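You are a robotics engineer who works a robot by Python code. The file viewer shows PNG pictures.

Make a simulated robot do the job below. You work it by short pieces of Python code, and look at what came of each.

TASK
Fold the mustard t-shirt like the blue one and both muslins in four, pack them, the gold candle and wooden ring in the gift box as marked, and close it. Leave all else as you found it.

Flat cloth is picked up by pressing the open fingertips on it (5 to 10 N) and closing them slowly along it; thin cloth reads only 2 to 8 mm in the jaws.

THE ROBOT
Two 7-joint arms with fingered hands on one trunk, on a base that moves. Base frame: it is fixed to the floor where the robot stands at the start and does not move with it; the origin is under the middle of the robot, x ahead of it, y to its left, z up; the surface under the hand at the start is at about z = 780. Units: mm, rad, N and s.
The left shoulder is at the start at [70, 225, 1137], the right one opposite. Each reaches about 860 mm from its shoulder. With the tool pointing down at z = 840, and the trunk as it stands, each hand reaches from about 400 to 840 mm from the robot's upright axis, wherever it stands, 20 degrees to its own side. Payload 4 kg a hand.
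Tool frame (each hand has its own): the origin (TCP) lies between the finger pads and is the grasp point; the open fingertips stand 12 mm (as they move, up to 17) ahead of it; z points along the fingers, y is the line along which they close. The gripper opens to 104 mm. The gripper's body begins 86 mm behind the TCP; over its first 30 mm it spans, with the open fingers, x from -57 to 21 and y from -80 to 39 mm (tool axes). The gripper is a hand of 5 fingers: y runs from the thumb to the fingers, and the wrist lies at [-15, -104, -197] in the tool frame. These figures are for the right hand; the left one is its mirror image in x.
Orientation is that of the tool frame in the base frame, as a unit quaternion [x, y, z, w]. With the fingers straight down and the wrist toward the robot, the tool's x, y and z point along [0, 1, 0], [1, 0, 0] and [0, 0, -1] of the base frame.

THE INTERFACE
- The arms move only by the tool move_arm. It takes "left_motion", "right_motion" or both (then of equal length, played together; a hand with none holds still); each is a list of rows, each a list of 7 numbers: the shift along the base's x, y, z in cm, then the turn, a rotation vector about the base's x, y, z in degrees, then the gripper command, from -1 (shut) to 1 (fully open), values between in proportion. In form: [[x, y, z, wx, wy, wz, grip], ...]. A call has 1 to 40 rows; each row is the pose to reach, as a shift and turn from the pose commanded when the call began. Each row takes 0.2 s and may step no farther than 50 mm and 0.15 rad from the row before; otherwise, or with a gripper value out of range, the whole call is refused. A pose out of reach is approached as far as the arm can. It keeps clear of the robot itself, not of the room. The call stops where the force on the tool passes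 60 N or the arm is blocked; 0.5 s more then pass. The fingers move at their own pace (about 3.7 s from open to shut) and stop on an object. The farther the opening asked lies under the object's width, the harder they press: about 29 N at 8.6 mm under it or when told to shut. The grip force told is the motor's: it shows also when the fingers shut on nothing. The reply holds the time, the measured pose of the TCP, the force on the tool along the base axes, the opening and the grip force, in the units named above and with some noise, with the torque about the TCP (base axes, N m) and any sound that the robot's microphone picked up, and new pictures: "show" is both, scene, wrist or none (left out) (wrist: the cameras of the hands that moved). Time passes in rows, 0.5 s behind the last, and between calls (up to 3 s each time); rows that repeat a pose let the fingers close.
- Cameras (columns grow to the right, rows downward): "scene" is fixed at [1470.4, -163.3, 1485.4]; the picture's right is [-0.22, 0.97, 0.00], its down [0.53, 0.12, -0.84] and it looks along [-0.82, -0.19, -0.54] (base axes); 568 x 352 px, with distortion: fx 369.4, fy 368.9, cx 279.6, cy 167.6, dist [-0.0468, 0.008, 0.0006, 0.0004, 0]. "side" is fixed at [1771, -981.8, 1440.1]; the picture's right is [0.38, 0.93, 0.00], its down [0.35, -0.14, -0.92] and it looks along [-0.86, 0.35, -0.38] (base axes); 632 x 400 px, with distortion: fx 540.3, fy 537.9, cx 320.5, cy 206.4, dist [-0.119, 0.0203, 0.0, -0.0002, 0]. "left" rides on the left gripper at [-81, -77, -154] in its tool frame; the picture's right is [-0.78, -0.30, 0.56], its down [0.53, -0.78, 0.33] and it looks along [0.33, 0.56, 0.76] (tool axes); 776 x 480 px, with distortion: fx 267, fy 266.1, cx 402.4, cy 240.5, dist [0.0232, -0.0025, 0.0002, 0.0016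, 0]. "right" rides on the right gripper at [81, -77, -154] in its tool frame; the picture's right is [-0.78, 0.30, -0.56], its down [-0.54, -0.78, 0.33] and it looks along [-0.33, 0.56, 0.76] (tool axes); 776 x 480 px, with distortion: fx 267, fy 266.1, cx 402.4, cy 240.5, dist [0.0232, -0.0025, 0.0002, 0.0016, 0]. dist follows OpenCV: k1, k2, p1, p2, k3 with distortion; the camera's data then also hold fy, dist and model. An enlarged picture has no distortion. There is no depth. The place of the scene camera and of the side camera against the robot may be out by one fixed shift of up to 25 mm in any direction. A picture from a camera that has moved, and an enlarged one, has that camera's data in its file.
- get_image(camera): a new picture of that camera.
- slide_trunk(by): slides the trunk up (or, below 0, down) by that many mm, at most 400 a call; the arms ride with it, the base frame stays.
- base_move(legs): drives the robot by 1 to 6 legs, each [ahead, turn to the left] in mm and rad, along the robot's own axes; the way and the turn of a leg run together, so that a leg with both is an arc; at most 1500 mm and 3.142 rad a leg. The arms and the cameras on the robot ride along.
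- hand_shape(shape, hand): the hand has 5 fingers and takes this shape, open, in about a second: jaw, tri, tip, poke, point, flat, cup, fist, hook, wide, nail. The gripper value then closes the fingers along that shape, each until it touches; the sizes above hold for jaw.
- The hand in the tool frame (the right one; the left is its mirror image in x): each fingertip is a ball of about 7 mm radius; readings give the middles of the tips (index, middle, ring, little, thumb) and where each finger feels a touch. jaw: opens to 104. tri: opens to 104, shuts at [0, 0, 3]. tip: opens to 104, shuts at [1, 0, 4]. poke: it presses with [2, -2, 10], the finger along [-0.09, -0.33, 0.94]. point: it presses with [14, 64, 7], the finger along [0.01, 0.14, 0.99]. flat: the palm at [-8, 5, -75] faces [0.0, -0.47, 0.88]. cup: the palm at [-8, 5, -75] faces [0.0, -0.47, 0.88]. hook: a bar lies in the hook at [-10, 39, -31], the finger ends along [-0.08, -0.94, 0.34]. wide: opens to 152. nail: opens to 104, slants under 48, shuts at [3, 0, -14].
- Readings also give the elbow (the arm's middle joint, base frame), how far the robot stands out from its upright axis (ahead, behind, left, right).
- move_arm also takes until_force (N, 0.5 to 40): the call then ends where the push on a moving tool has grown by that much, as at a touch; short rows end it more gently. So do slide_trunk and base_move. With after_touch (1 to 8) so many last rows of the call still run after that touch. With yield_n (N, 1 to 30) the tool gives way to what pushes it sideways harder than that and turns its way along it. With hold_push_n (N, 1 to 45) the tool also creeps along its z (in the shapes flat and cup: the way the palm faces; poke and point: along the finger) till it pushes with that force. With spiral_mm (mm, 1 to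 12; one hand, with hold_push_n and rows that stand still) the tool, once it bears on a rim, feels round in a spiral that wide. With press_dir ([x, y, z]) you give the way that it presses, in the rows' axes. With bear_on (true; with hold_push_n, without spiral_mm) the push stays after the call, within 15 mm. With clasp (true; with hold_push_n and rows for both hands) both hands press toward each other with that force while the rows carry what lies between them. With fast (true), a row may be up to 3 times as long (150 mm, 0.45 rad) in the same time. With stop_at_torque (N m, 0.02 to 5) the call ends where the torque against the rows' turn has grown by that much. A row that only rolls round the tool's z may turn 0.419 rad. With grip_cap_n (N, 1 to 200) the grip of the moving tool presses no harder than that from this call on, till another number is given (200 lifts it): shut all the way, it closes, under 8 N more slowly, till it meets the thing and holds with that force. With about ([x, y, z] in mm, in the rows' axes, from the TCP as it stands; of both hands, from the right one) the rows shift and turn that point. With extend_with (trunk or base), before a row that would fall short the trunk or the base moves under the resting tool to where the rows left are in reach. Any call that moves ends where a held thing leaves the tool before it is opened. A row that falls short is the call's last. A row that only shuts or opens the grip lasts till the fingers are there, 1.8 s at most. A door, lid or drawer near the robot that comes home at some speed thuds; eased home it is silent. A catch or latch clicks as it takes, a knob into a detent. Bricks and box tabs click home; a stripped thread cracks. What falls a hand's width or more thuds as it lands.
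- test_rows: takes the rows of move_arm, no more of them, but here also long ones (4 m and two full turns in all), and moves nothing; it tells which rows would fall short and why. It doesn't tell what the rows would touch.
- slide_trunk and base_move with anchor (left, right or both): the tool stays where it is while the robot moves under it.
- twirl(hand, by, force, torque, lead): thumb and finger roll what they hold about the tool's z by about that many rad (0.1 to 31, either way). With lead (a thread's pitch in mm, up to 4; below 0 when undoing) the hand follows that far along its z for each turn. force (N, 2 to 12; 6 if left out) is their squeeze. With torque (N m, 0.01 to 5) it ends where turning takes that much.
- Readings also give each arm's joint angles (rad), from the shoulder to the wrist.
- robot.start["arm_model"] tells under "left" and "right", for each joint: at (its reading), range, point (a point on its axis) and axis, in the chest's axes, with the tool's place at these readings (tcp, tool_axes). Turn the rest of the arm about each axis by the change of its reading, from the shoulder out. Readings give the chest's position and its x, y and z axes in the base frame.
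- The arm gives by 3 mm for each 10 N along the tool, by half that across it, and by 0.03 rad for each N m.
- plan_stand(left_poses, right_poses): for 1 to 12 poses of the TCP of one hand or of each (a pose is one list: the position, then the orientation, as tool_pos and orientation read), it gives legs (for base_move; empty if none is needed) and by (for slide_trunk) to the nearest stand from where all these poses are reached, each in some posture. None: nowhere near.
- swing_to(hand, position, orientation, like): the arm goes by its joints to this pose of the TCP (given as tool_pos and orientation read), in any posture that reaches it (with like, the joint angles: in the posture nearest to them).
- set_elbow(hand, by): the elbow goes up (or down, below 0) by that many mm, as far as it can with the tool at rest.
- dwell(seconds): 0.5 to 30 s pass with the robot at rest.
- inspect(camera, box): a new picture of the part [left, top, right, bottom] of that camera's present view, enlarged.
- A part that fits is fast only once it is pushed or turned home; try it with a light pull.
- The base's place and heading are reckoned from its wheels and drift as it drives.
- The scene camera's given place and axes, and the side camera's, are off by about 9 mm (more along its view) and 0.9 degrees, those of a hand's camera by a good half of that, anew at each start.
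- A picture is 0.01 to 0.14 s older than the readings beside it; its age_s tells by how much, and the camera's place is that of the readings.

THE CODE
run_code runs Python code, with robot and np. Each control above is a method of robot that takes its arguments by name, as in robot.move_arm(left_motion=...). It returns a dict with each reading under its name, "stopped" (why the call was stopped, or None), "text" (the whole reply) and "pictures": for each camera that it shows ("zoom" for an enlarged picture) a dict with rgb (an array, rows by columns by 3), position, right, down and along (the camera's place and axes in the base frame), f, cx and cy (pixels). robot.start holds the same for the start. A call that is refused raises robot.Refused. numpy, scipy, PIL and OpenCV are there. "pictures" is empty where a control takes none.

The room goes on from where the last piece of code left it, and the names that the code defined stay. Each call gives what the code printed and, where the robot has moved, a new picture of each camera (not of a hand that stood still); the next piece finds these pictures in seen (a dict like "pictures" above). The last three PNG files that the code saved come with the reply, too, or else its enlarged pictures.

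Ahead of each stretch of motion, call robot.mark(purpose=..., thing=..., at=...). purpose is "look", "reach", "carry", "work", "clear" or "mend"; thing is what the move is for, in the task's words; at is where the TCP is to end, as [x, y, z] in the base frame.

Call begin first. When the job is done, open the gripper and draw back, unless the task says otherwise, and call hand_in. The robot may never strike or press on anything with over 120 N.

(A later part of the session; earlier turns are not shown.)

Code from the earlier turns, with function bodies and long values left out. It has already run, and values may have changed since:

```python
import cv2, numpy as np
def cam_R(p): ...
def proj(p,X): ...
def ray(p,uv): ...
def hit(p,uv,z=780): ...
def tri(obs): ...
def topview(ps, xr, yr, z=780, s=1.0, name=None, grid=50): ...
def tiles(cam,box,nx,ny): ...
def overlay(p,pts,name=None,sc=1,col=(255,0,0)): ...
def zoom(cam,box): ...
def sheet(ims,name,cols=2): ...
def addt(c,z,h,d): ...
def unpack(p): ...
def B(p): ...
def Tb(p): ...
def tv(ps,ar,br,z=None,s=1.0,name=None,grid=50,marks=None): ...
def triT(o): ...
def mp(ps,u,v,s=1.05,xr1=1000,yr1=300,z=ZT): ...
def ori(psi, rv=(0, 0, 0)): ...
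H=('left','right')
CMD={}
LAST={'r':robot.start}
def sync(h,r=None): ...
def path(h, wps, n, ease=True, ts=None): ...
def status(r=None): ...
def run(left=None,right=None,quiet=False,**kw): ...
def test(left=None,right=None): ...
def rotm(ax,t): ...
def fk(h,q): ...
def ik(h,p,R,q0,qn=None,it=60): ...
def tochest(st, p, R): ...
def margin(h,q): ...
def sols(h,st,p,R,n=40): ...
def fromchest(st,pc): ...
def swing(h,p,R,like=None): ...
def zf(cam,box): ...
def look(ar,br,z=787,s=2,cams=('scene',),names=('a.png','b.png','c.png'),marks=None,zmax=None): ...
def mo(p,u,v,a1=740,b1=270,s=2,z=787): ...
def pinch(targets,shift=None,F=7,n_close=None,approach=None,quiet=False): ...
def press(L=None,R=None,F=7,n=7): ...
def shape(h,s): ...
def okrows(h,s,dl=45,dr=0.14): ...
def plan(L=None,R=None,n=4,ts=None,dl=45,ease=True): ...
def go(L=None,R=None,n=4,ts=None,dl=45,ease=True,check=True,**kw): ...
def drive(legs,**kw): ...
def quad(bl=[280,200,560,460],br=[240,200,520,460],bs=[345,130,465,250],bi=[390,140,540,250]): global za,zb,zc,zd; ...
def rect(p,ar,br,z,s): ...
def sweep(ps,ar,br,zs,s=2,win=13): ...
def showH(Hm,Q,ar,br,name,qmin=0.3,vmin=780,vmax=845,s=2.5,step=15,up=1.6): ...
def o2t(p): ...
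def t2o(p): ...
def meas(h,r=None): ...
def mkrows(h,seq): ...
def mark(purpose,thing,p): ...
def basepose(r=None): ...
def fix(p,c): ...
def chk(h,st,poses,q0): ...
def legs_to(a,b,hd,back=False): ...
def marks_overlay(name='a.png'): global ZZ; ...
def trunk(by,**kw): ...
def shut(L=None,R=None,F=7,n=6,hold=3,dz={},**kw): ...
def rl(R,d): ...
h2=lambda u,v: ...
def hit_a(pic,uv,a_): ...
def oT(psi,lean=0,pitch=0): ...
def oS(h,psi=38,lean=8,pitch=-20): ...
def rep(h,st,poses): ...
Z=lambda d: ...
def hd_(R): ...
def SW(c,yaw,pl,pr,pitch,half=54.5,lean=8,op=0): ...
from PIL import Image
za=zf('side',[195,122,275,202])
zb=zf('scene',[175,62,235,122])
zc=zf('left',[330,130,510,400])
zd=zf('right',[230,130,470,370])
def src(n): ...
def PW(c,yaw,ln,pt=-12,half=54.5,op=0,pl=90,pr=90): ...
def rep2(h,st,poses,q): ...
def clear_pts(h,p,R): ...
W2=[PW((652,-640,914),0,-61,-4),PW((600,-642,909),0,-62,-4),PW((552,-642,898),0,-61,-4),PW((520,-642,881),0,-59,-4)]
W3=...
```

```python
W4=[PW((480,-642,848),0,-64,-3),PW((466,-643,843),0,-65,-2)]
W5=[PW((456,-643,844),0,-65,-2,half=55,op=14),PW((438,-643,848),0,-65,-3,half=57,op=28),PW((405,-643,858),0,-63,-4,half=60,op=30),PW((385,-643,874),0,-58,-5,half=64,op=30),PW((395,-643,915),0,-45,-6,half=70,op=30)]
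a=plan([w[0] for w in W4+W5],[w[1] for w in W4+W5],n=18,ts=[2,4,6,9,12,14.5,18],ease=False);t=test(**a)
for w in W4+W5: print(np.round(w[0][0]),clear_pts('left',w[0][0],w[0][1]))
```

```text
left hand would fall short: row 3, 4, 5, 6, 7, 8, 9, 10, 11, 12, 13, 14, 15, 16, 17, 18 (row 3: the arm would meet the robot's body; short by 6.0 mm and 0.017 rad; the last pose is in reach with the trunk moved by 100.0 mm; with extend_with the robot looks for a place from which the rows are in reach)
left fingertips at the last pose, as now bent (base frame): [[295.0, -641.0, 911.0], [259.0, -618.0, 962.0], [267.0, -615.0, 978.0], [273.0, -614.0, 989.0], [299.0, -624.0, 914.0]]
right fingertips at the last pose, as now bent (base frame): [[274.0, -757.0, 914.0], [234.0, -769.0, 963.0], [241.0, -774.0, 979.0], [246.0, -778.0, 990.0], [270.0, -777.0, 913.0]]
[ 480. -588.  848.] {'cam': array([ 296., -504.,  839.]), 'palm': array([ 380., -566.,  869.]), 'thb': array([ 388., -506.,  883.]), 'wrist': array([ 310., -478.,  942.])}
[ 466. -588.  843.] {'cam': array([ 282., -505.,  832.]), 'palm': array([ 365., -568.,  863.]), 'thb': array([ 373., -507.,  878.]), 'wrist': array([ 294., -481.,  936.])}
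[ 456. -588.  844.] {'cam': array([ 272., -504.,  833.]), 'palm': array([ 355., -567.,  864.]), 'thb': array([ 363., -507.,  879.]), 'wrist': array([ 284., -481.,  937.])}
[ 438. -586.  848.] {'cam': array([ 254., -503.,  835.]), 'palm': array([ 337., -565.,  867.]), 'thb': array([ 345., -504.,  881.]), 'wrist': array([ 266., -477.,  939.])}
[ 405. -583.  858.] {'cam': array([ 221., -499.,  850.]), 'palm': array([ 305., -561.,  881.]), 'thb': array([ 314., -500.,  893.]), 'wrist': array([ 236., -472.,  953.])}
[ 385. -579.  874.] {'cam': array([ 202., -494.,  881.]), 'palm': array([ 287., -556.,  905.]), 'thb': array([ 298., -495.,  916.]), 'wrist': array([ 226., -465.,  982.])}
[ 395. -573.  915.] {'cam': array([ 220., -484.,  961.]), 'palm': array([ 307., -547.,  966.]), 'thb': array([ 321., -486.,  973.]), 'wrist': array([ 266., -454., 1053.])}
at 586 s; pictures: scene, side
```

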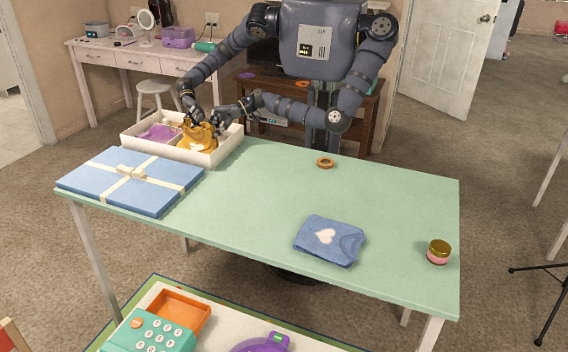

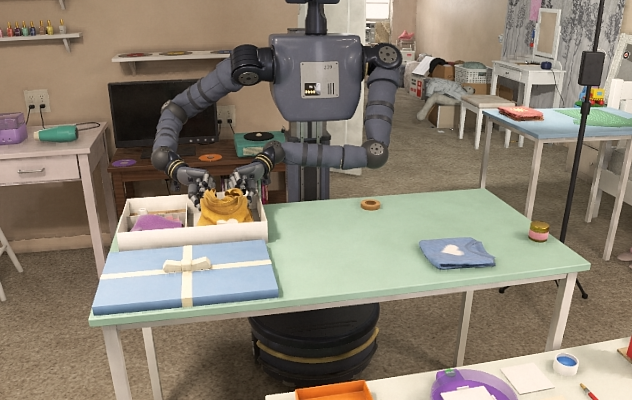

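```python
mark('carry','mustard t-shirt',(466,-697,843))
r=drive([[-90,0]],anchor='both')
for h in H: sync(h);CMD[h][2]=0
a=plan([w[0] for w in W4+W5],[w[1] for w in W4+W5],n=18,ts=[2,4,6,9,12,14.5,18],ease=False);t=test(**a)
```

```text
t 588.1 stopped: None
left [ 494.3 -585.9  856.2] y [-0.01 -1.    0.07] z [ 0.88 -0.04 -0.47] F [ 1.5  1.5 -1.4] open 0.5 grip 9.2 err [-2.7 -0.4  0.2] elb [ 301. -164.  965.]
right [ 495.2 -694.   856.7] y [0.   1.   0.07] z [ 0.88  0.03 -0.47] F [-0.5  1.   1.4] open 13.0 grip 9.0 err [-1.8  0.5  0.7] elb [  23. -798. 1014.]
base [ 1.1500e+01 -3.0240e+02 -9.0000e-01  1.1999e+03]
every row is in reach
left fingertips at the last pose, as now bent (base frame): [[295.0, -640.0, 911.0], [260.0, -618.0, 962.0], [268.0, -614.0, 978.0], [274.0, -613.0, 989.0], [300.0, -623.0, 914.0]]
right fingertips at the last pose, as now bent (base frame): [[274.0, -758.0, 913.0], [234.0, -770.0, 962.0], [241.0, -774.0, 979.0], [246.0, -779.0, 990.0], [270.0, -777.0, 912.0]]
at 588 s; pictures: scene, side
```

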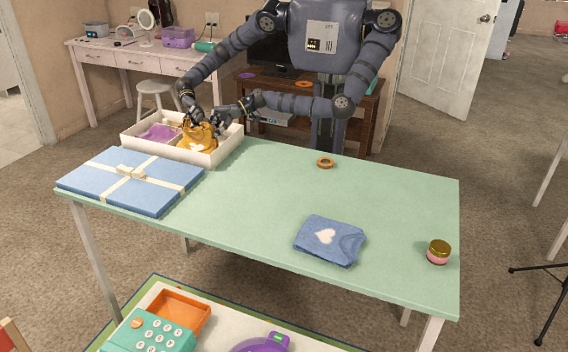

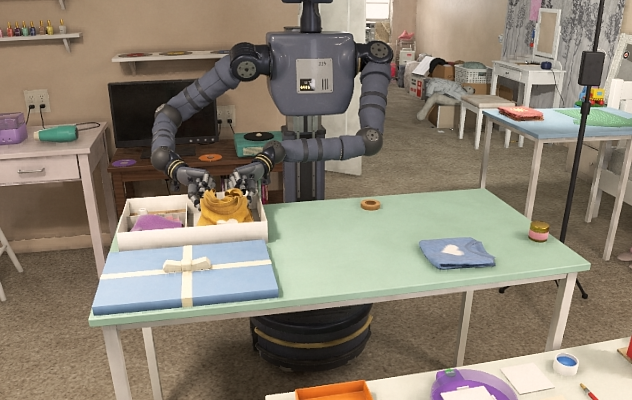

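```python
r=go([w[0] for w in W4],[w[1] for w in W4],n=5)
zc=zf('scene',[155,100,235,165]);zd=zf('side',[180,175,280,240])
sheet([Image.fromarray(z['rgb']) for z in(zc,zd)],'a.png')
```

```text
t 589.5 stopped: None
left [ 466.7 -588.6  842.5] y [-0.   -1.    0.04] z [ 0.9  -0.02 -0.43] F [ 1.4  2.8 -1. ] open 0.5 grip 8.6 err [ 0.7 -0.1 -0.5] elb [ 283. -170.  952.]
right [ 466.5 -697.5  842.9] y [-0.    1.    0.04] z [ 0.91  0.02 -0.42] F [0.2 2.3 0.3] open 13.0 grip 8.9 err [ 0.5  0.  -0.1] elb [  -8. -780. 1002.]
at 590 s; pictures: scene, right, left, side, a.png
```

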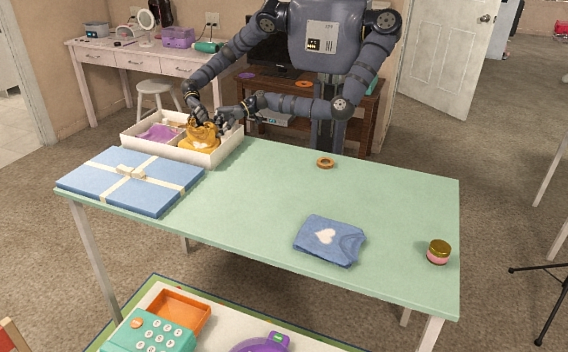

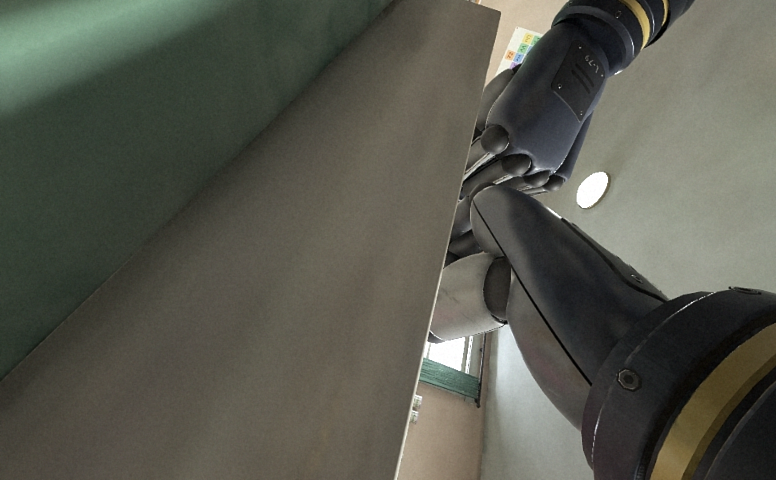

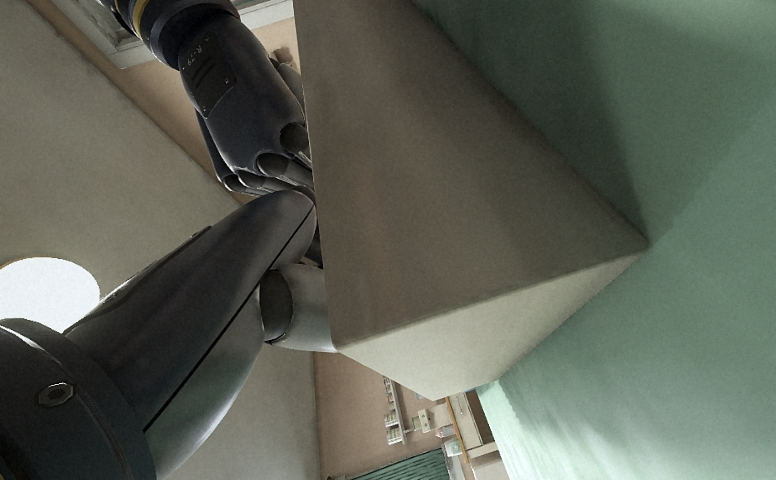

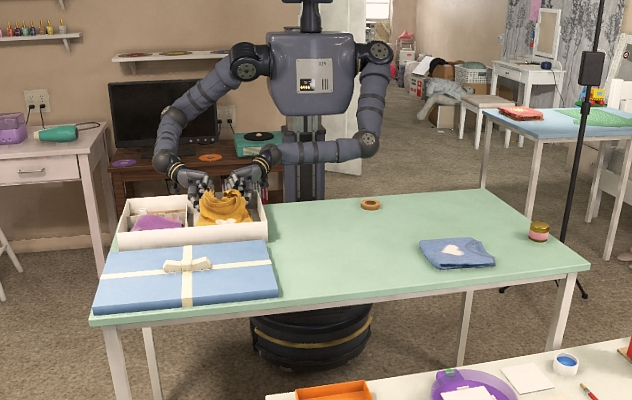

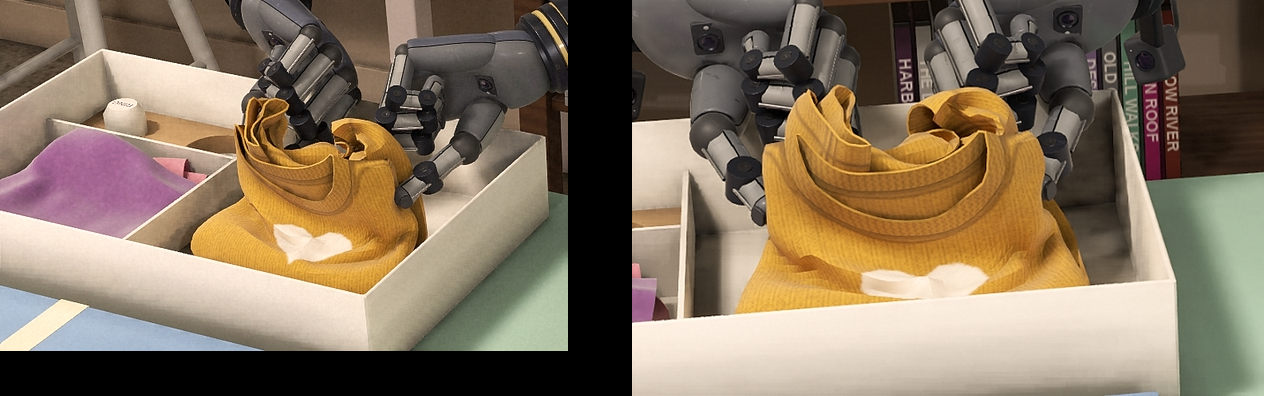

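```python
print('neck R',triT([(zc,(240,127)),(zd,(787-632,137))]),'neck L',triT([(zc,(333,160)),(zd,(998-632,135))]))
print('front neckline',triT([(zc,(293,207)),(zd,(888-632,236))]))
print('heart notch',triT([(zc,(312,238)),(zd,(925-632,274))]))
print('heart tip',[np.round(Tb(hit(zc,(289,263),z))) for z in (810,818,826)])
print('spine R',[np.round(Tb(hit(zc,(191,243),z))) for z in (795,802,810)])
```

```text
neck R (array([ 489. , -689.1,  884.6]), [array([-0.2, -1.8]), array([0.9, 2.6])]) neck L (array([ 519.1, -595.7,  891. ]), [array([-0., -0.]), array([0., 0.])])
front neckline (array([ 498.1, -647.2,  835.9]), [array([-0.2, -1.4]), array([0.7, 2. ])])
heart notch (array([ 502.3, -631.6,  817.1]), [array([-0.2, -1.4]), array([0.7, 1.9])])
heart tip [array([[ 529., -634.,  810.]]), array([[ 541., -625.,  818.]]), array([[ 552., -617.,  826.]])]
spine R [array([[ 511., -728.,  795.]]), array([[ 521., -720.,  802.]]), array([[ 532., -711.,  810.]])]
at 590 s; pictures: none, as the robot has not moved
```

```python
W4=[PW((465,-643,857),0,-75,-2),PW((463,-643,868),0,-85,-2)]
W5=[PW((456,-643,868),0,-86,-2,half=55,op=12),PW((440,-643,868),0,-86,-3,half=57,op=27),PW((408,-643,869),0,-84,-4,half=60,op=30),PW((383,-643,878),0,-75,-5,half=64,op=30),PW((392,-643,918),0,-52,-6,half=70,op=30)]
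a=plan([w[0] for w in W4+W5],[w[1] for w in W4+W5],n=21,ts=[2.5,5,7,10,13,16,21],ease=False);t=test(**a)
for w in W4+W5: print(np.round(w[1][0]),clear_pts('right',w[1][0],w[1][1]))
if 'every row is in reach' in t['text']:
    mark('clear','mustard t-shirt',(392,-713,918))
    r=run(**a)
    zc=zf('scene',[155,110,245,175]);zd=zf('side',[180,180,280,245]);za=zf('left',[300,100,700,420]);zb=zf('right',[80,100,480,420])
    sheet([Image.fromarray(z['rgb']) for z in(za,zb,zc,zd)],'a.png')
```

```text
left hand would fall short: row 5, 6, 7, 8, 9, 10, 11, 12, 13, 14, 15 (row 5: the arm would meet the robot's body; short by 3.0 mm and 0.052 rad; another posture of the arm reaches the last pose; with extend_with the robot looks for a place from which the rows are in reach)
left fingertips at the last pose, as now bent (base frame): [[293.0, -640.0, 915.0], [251.0, -617.0, 960.0], [257.0, -613.0, 977.0], [262.0, -611.0, 989.0], [297.0, -623.0, 917.0]]
right fingertips at the last pose, as now bent (base frame): [[272.0, -757.0, 917.0], [226.0, -768.0, 960.0], [230.0, -772.0, 978.0], [234.0, -776.0, 989.0], [268.0, -777.0, 915.0]]
[ 465. -698.  857.] {'cam': array([ 286., -780.,  814.]), 'palm': array([ 362., -718.,  859.]), 'thb': array([ 367., -778.,  875.]), 'wrist': array([ 279., -804.,  919.])}
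[ 463. -698.  868.] {'cam': array([ 293., -779.,  795.]), 'palm': array([ 361., -717.,  852.]), 'thb': array([ 363., -778.,  869.]), 'wrist': array([ 268., -803.,  896.])}
[ 456. -698.  868.] {'cam': array([ 287., -779.,  792.]), 'palm': array([ 355., -717.,  850.]), 'thb': array([ 356., -778.,  867.]), 'wrist': array([ 261., -803.,  893.])}
[ 440. -700.  868.] {'cam': array([ 271., -780.,  790.]), 'palm': array([ 339., -719.,  850.]), 'thb': array([ 340., -780.,  866.]), 'wrist': array([ 245., -805.,  891.])}
[ 408. -703.  869.] {'cam': array([ 237., -782.,  796.]), 'palm': array([ 306., -722.,  854.]), 'thb': array([ 308., -783.,  869.]), 'wrist': array([ 214., -809.,  897.])}
[ 383. -707.  878.] {'cam': array([ 204., -787.,  831.]), 'palm': array([ 280., -727.,  879.]), 'thb': array([ 285., -789.,  892.]), 'wrist': array([ 197., -816.,  934.])}
[ 392. -713.  918.] {'cam': array([ 211., -800.,  942.]), 'palm': array([ 298., -737.,  958.]), 'thb': array([ 310., -799.,  967.]), 'wrist': array([ 246., -830., 1040.])}
at 590 s; pictures: scene, side
```

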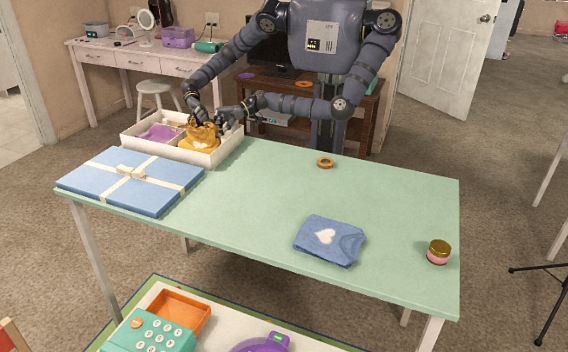

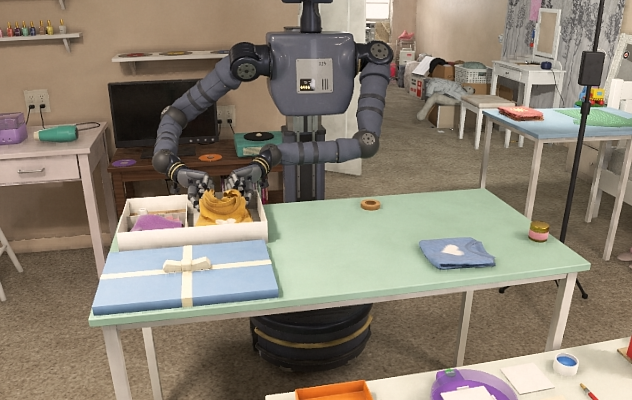

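```python
def mk(Ll,Lr):
    def P(c,f,pt,half=54.5,op=0):
        c=np.array(c,float);g=lambda L:-65+(L+65)*f
        return (c+[0,half,0],oS('left',90,g(Ll),pt),op),(c-[0,half,0],oS('right',90,g(Lr),pt),op)
    return [P((465,-643,857),.5,-2),P((463,-643,868),1,-2),P((456,-643,868),1,-2,55,12),P((440,-643,868),1,-3,57,27),P((408,-643,869),.8,-4,60,30),P((385,-643,878),.2,-5,64,30),P((394,-643,918),-.9,-6,70,30)]
for Ll in (-81,-78,-75):
    Ws=mk(Ll,-83);a=plan([w[0] for w in Ws],[w[1] for w in Ws],n=21,ts=[2.5,5,7,10,13,16,21],ease=False)
    t=robot.test_rows(**{h+'_motion':mkrows(h,s) for h,s in a.items()});print(Ll,t['text'].split('\n')[0][:200])
    if 'every row is in reach' in t['text']: break
if 'every row is in reach' in t['text']:
    mark('clear','mustard t-shirt',(394,-713,918))
    r=run(**a)
    zc=zf('scene',[155,110,245,175]);zd=zf('side',[180,180,280,245]);za=zf('left',[300,100,700,420]);zb=zf('right',[80,100,480,420])
    sheet([Image.fromarray(z['rgb']) for z in(za,zb,zc,zd)],'a.png')
```

```text
-81 every row is in reach
t 594.8 stopped: None
left [ 393.7 -572.9  917.5] y [-0.   -0.99  0.11] z [ 0.77 -0.07 -0.63] F [ 1.7  1.4 -0.1] open 29.8 grip 0.0 err [-0.3  0.1 -0.5] elb [ 305. -157.  966.]
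right [ 394.7 -713.4  917.9] y [-0.    0.99  0.1 ] z [ 0.75  0.07 -0.65] F [0.6 1.3 0.2] open 30.6 grip 0.0 err [ 0.7 -0.4 -0.1] elb [ -52. -790. 1041.]
at 595 s; pictures: scene, right, left, side, a.png
```

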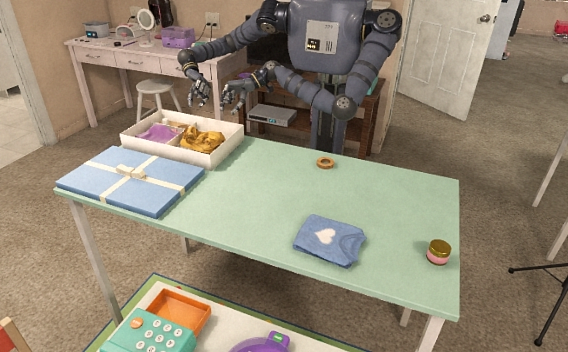

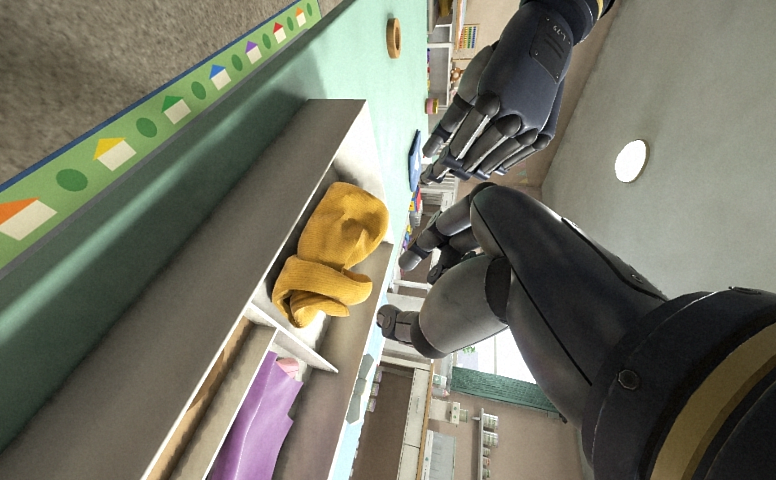

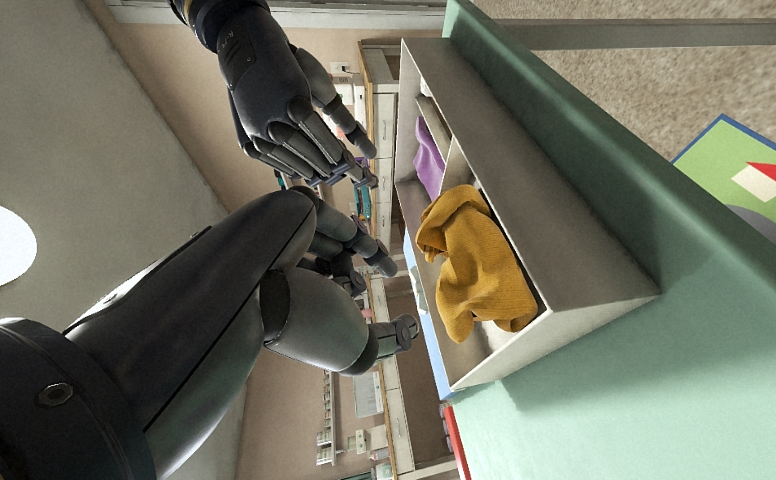

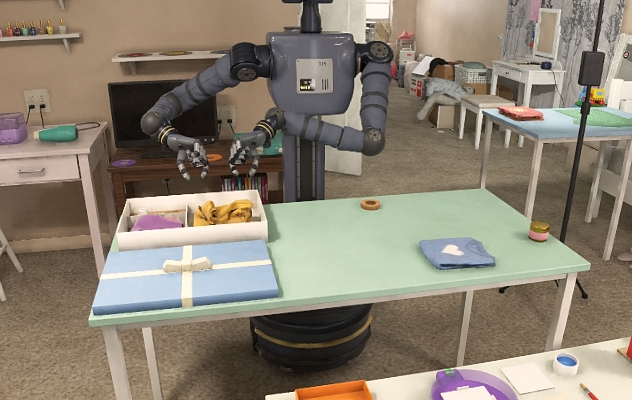

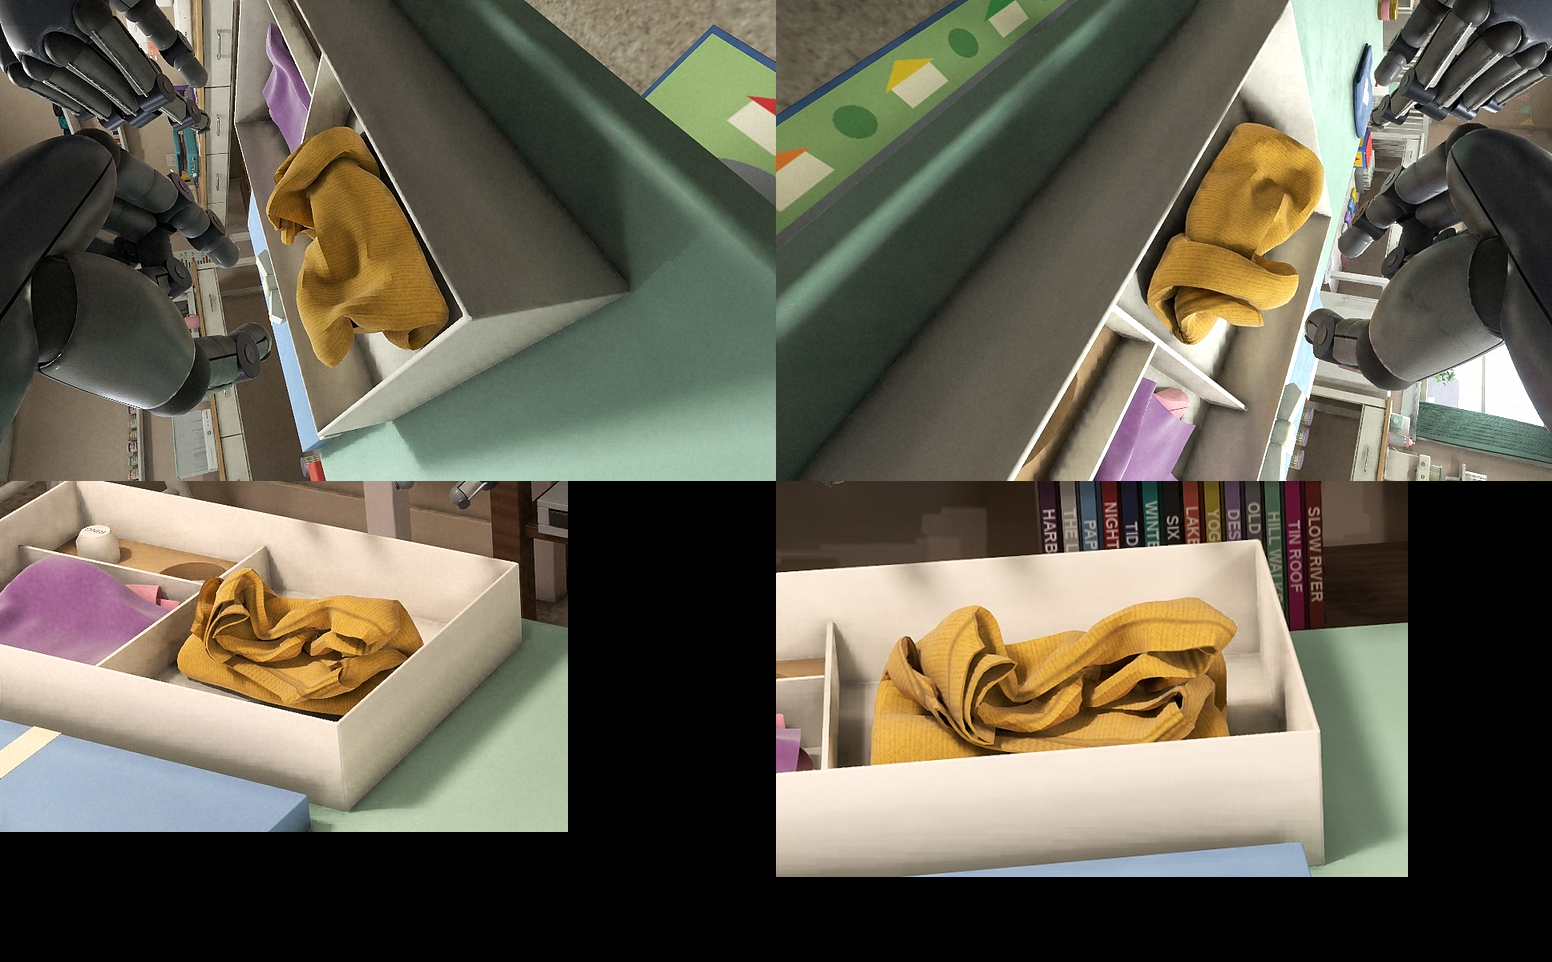

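```python
z1=zf('scene',[176,122,230,158]);z2=zf('side',[188,194,262,232]);z3=zf('left',[390,170,560,360]);z4=zf('right',[250,165,410,340])
sheet([Image.fromarray(z['rgb']) for z in(z1,z2,z3,z4)],'a.png')
I=tv(z1,(380,620),(-760,-510),z=810,s=3,grid=20);I.save('b.png')
```

```text
at 595 s; pictures: a.png, b.png
```

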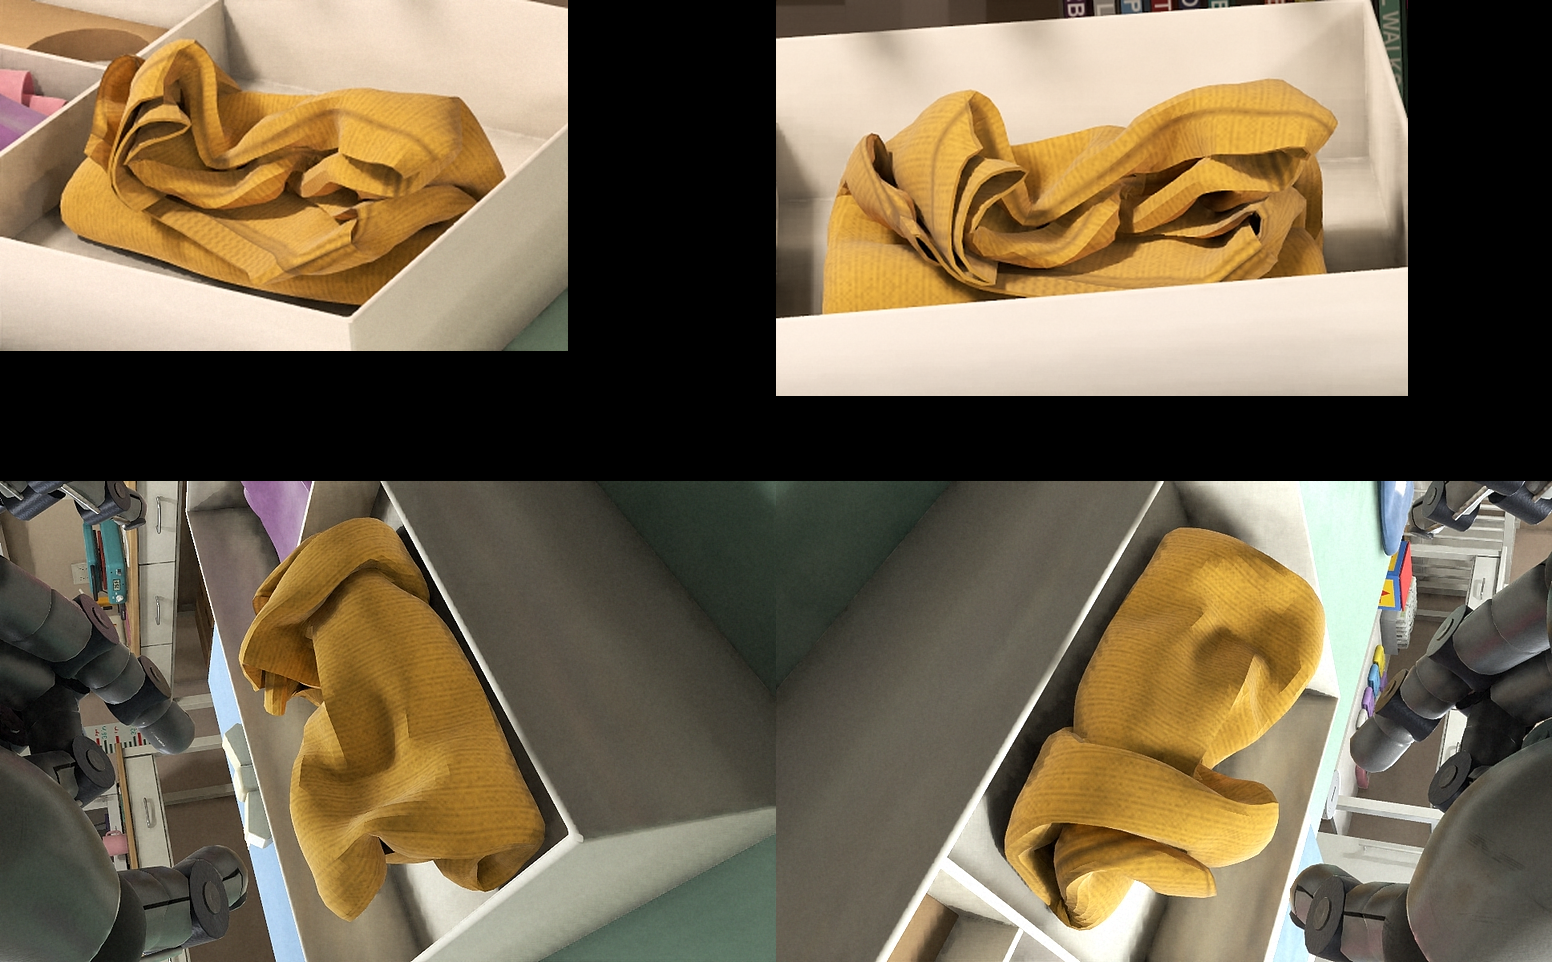

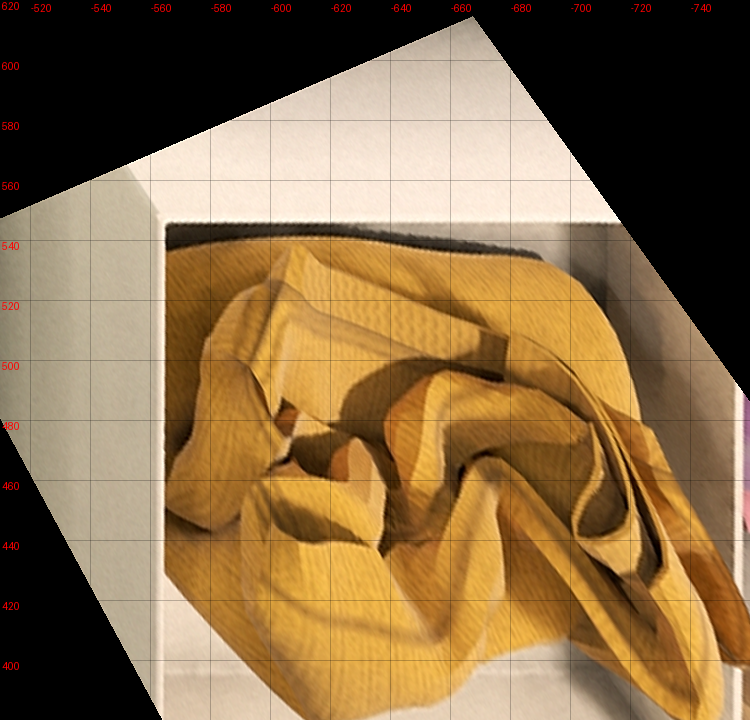

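```python
print('neckL?',triT([(z1,(355,221)),(z2,(1250-776,227))]))
print('neck tip',triT([(z1,(255,279)),(z2,(1215-776,283))]))
print('hem tab',triT([(z1,(158,218)),(z2,(995-776,286))]))
print('peak R',triT([(z1,(188,40)),(z2,(973-776,91))]))
print('R shoulder',triT([(z1,(133,55)),(z2,(872-776,133)),]))
print('L hem top',triT([(z1,(460,98)),(z2,(1283-776,80))]))
print('L hem tip',triT([(z2,(1337-776,122)),(z3,(350,918-481))]))
for u in ((75,238),(150,257),(250,286),(340,304)): print('spine',[np.round(Tb(hit(z1,u,z)))[0] for z in (788,793)])
print('fold L',triT([(z3,(541,840-481)),(z4,(1163-776,540-481))]),'fold R',triT([(z3,(420,575-481)),(z4,(1006-776,835-481))]))
```

```text
neckL? (array([ 508.4, -582.9,  827.3]), [array([-0.1, -0.7]), array([0.3, 0.7])])
neck tip (array([ 554.8, -597.3,  826.3]), [array([-0.8, -6.6]), array([2.8, 7. ])])
hem tab (array([ 515.3, -666.5,  815.1]), [array([-0.5, -4.2]), array([1.8, 4.6])])
peak R (array([ 479. , -669.1,  871.4]), [array([-0., -0.]), array([0., 0.])])
R shoulder (array([ 469.6, -702.6,  854.8]), [array([-0.2, -1.8]), array([0.7, 2. ])])
L hem top (array([ 456. , -565.7,  857.6]), [array([-0.2, -1.6]), array([0.6, 1.6])])
L hem tip (array([ 485.3, -553. ,  853.8]), [array([-6.7, -1.1]), array([2.7, 6. ])])
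spine [array([ 505., -715.,  788.]), array([ 512., -710.,  793.])]
spine [array([ 506., -680.,  788.]), array([ 513., -675.,  793.])]
spine [array([ 509., -633.,  788.]), array([ 517., -628.,  793.])]
spine [array([ 508., -594.,  788.]), array([ 515., -589.,  793.])]
fold L (array([ 451.8, -561.5,  786.3]), [array([ 3.8, -1.5]), array([2.8, 1.3])]) fold R (array([ 470.8, -707.4,  769.9]), [array([-2.2,  1.2]), array([-3.2, -1.1])])
at 595 s; pictures: none, as the robot has not moved
```

```python
mark('mend','mustard t-shirt',(540,-592,890))
r=drive([[90,0]])
aL=[((515,-580,915),oS('left',88,-28,-8),28),((540,-590,892),oS('left',85,-8,-10),26)]
aR=[((500,-716,918),oS('right',85,-28,-10),22),((512,-712,895),oS('right',78,-4,-14),14)]
r=go(aL,aR,n=9)
quad([280,160,560,400],[220,160,500,400],[170,112,240,162],[185,185,275,240])
```

```text
t 596.5 stopped: None
left [ 485.2 -574.   917.4] y [-0.   -0.99  0.11] z [ 0.77 -0.07 -0.63] F [ 1.5  1.  -0.5] open 29.8 grip 0.1 err [0. 0. 0.] elb [ 396. -159.  966.]
right [ 485.9 -714.3  918.2] y [-0.    0.99  0.1 ] z [ 0.75  0.07 -0.65] F [-0.1  1.9 -0.3] open 30.6 grip 0.0 err [0. 0. 0.] elb [  40. -790. 1041.]
base [ 1.0470e+02 -3.0820e+02 -8.0000e-01  1.1995e+03]
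t 599.0 stopped: None
left [ 540.1 -590.2  892.2] y [ 0.09 -0.98  0.17] z [ 0.15 -0.16 -0.98] F [ 0.8 -0.3 -0.6] open 26.6 grip 0.0 err [ 0.1 -0.2  0.2] elb [ 470. -148. 1066.]
right [ 512.4 -712.4  894.7] y [0.21 0.95 0.24] z [ 0.12  0.22 -0.97] F [0.1 2.4 1.9] open 13.4 grip 0.0 err [ 0.4 -0.4 -0.3] elb [ 223. -856. 1231.]
at 599 s; pictures: scene, right, left, side, a.png
```

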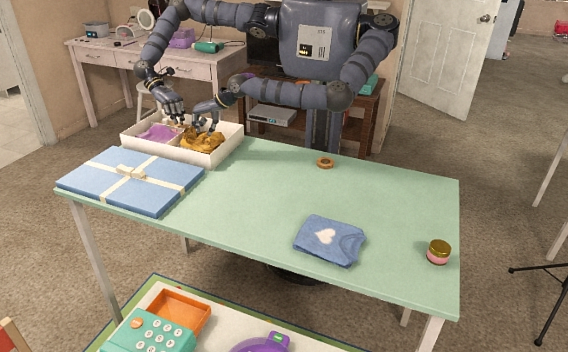

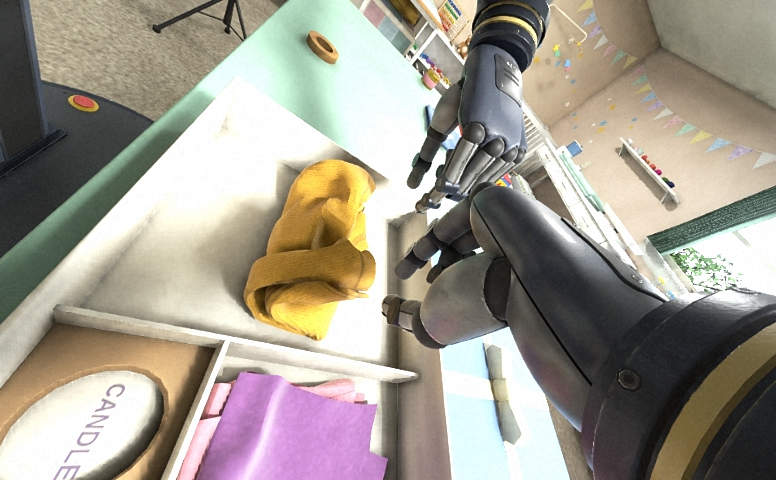

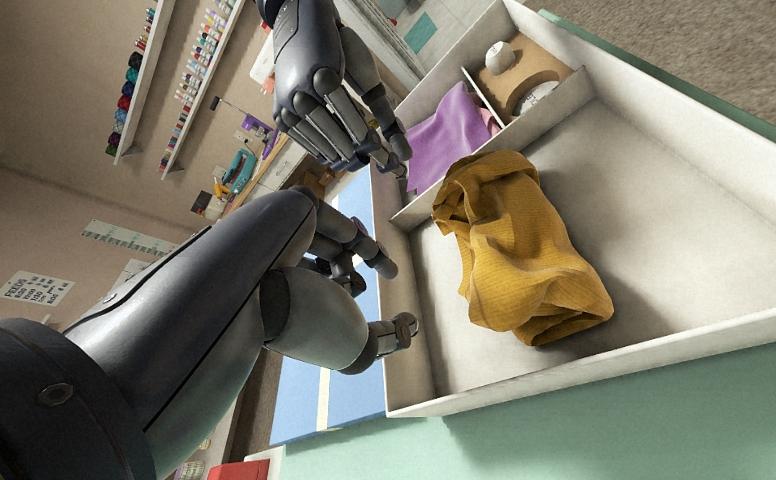

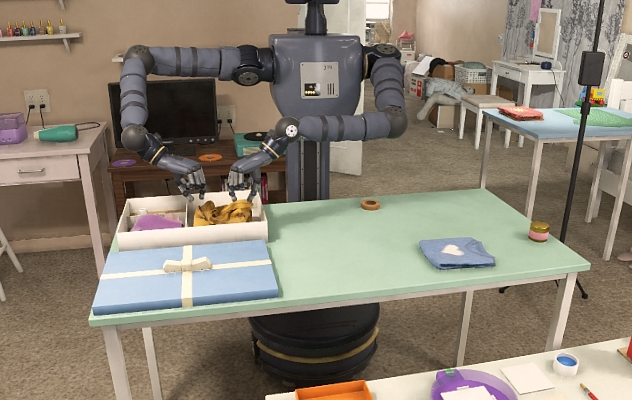

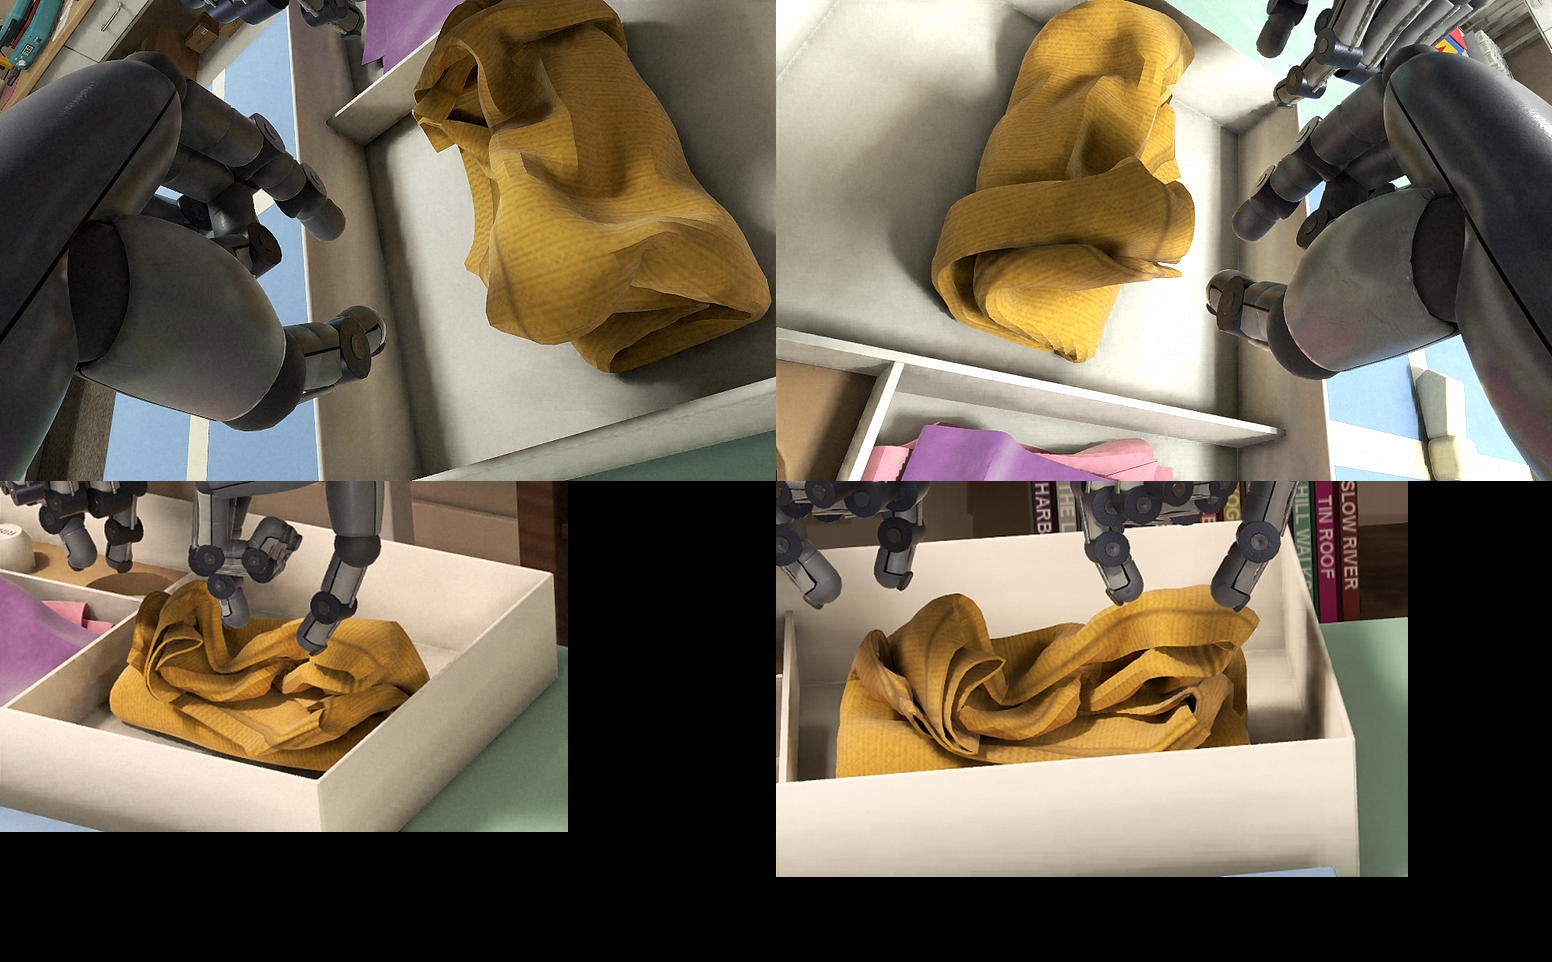

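```python
print('neck tip',triT([(za,(465,266)),(zc,(250,757-481))]))
print('hem tab',triT([(za,(440,153)),(zc,(176,712-481)),(zd,(980-776,756-481))]))
print('spine R corner',[np.round(Tb(hit(zb,(1088-776,358),z)))[0] for z in (790,797,804)])
print('spine R edge',[np.round(Tb(hit(zb,(1118-776,290),z)))[0] for z in (790,797,804)])
print('R shoulder tip',triT([(zb,(1180-776,274)),(zd,(873-776,629-481))]))
print('R hem peak',triT([(zb,(1185-776,185)),(zd,(958-776,594-481)),(zc,(203,581-481))]))
print('L hem tip',triT([(za,(492,322)),(zd,(1258-776,618-481))]))
print('L spine corner',[np.round(Tb(hit(za,(610,372),z)))[0] for z in (790,797,804)])
print('fold L',[np.round(Tb(hit(za,(768,300),z)))[0] for z in (795,805,815)],'fold R',[np.round(Tb(hit(zb,(933-776,270),z)))[0] for z in (795,805,815)])
print('div',np.round(Tb(hit(zb,(1283-776,430),822))),np.round(Tb(hit(za,(328,122),822))))
```

```text
neck tip (array([ 537. , -612.3,  809.1]), [array([3.5, 4. ]), array([-3.9, -2.4])])
hem tab (array([ 526.2, -665.1,  820.6]), [array([6. , 5.3]), array([-7.6, -5.9]), array([2.9, 0.7])])
spine R corner [array([ 510., -723.,  790.]), array([ 507., -726.,  797.]), array([ 504., -728.,  804.])]
spine R edge [array([ 520., -688.,  790.]), array([ 516., -691.,  797.]), array([ 513., -695.,  804.])]
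R shoulder tip (array([ 504.7, -707.8,  867.2]), [array([  2. , -12.9]), array([-10.8,   6.3])])
R hem peak (array([ 492.8, -670. ,  875.1]), [array([ -8.9, -25.1]), array([-0.2,  4.4]), array([-18.9,   3.4])])
L hem tip (array([ 505. , -558.3,  864. ]), [array([ 4.8, 19.4]), array([-13.7,  -3.6])])
L spine corner [array([ 501., -558.,  790.]), array([ 499., -557.,  797.]), array([ 496., -555.,  804.])]
fold L [array([ 443., -563.,  795.]), array([ 442., -560.,  805.]), array([ 441., -557.,  815.])] fold R [array([ 437., -706.,  795.]), array([ 436., -710.,  805.]), array([ 434., -715.,  815.])]
div [[ 600. -746.  822.]] [[ 599. -743.  822.]]
at 599 s; pictures: none, as the robot has not moved
```

```python
mark('mend','mustard t-shirt',(506,-709,803))
r=shape('right','poke');print(LAST['r']['right_fingertips'])
PK=oS('right',80,-6,-14);NL=oS('left',85,-10,-15)
print(PK.apply([2,-2,10]),[np.round(PK.apply(np.array(f,float))) for f in LAST['r']['right_fingertips']])
```

```text
[[2.3, 6.6, 5.3], [-9.0, -3.0, -41.8], [-24.6, -7.7, -48.2], [-39.0, -9.1, -55.7], [11.1, 0.0, -38.0]] 0.0
[[2.3, 6.6, 5.3], [-9.0, -3.0, -41.8], [-24.6, -7.7, -48.2], [-39.0, -9.1, -55.7], [11.1, 0.0, -38.0]]
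[ -0.83982752   0.67199383 -10.33649428] [array([-0.,  8., -4.]), array([  2., -14.,  41.]), array([ 16., -23.,  47.]), array([ 28., -29.,  56.]), array([-16.,  -6.,  36.])]
at 601 s; pictures: scene, right, side
```

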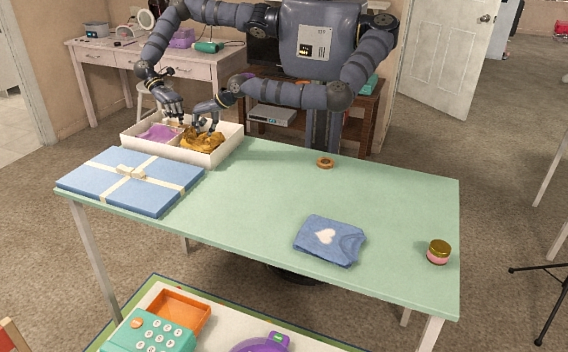

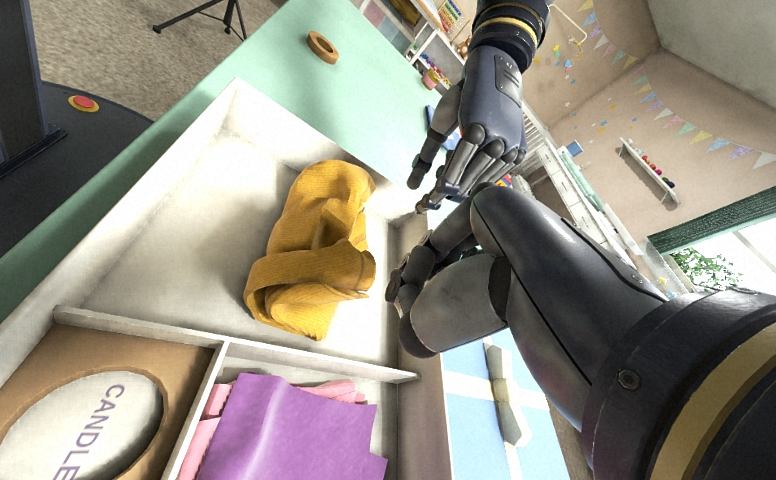

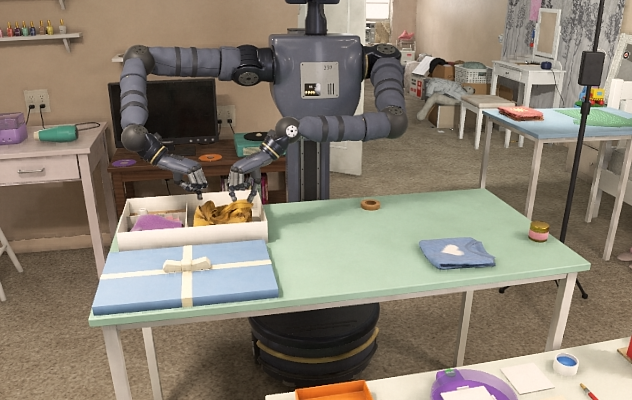

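```python
PK=oS('right',80,-4,2)
aR=[((526,-716,860),oS('right',79,-4,-6),None),((514,-715,828),PK,None),((506,-714,811),PK,None)]
aL=[((540,-598,860),oS('left',85,-9,-13),30),((536,-604,828),NL,30),((529,-605,812),NL,30)]
r=go(aL,aR,n=9,quiet=True)
r=press(R=True,F=6,n=6);status()
quad([300,180,540,380],[240,180,480,380],[170,112,240,162],[185,185,275,240])
```

```text
t 605.1 stopped: None
left [ 530.3 -605.   812.5] y [ 0.08 -0.96  0.26] z [ 0.19 -0.24 -0.95] F [-0.1  0.1 -0.9] open 30.9 grip 0.1 err [ 1.3 -0.   0.5] elb [ 440. -153. 1015.]
right [ 506.6 -716.   806.3] y [ 0.18  0.98 -0.03] z [ 0.06 -0.05 -1.  ] F [0.3 2.3 1.9] open 0.0 grip 0.1 err [ 0.6 -2.   0. ] elb [ 278. -841. 1233.]
at 605 s; pictures: scene, right, left, side, a.png
```

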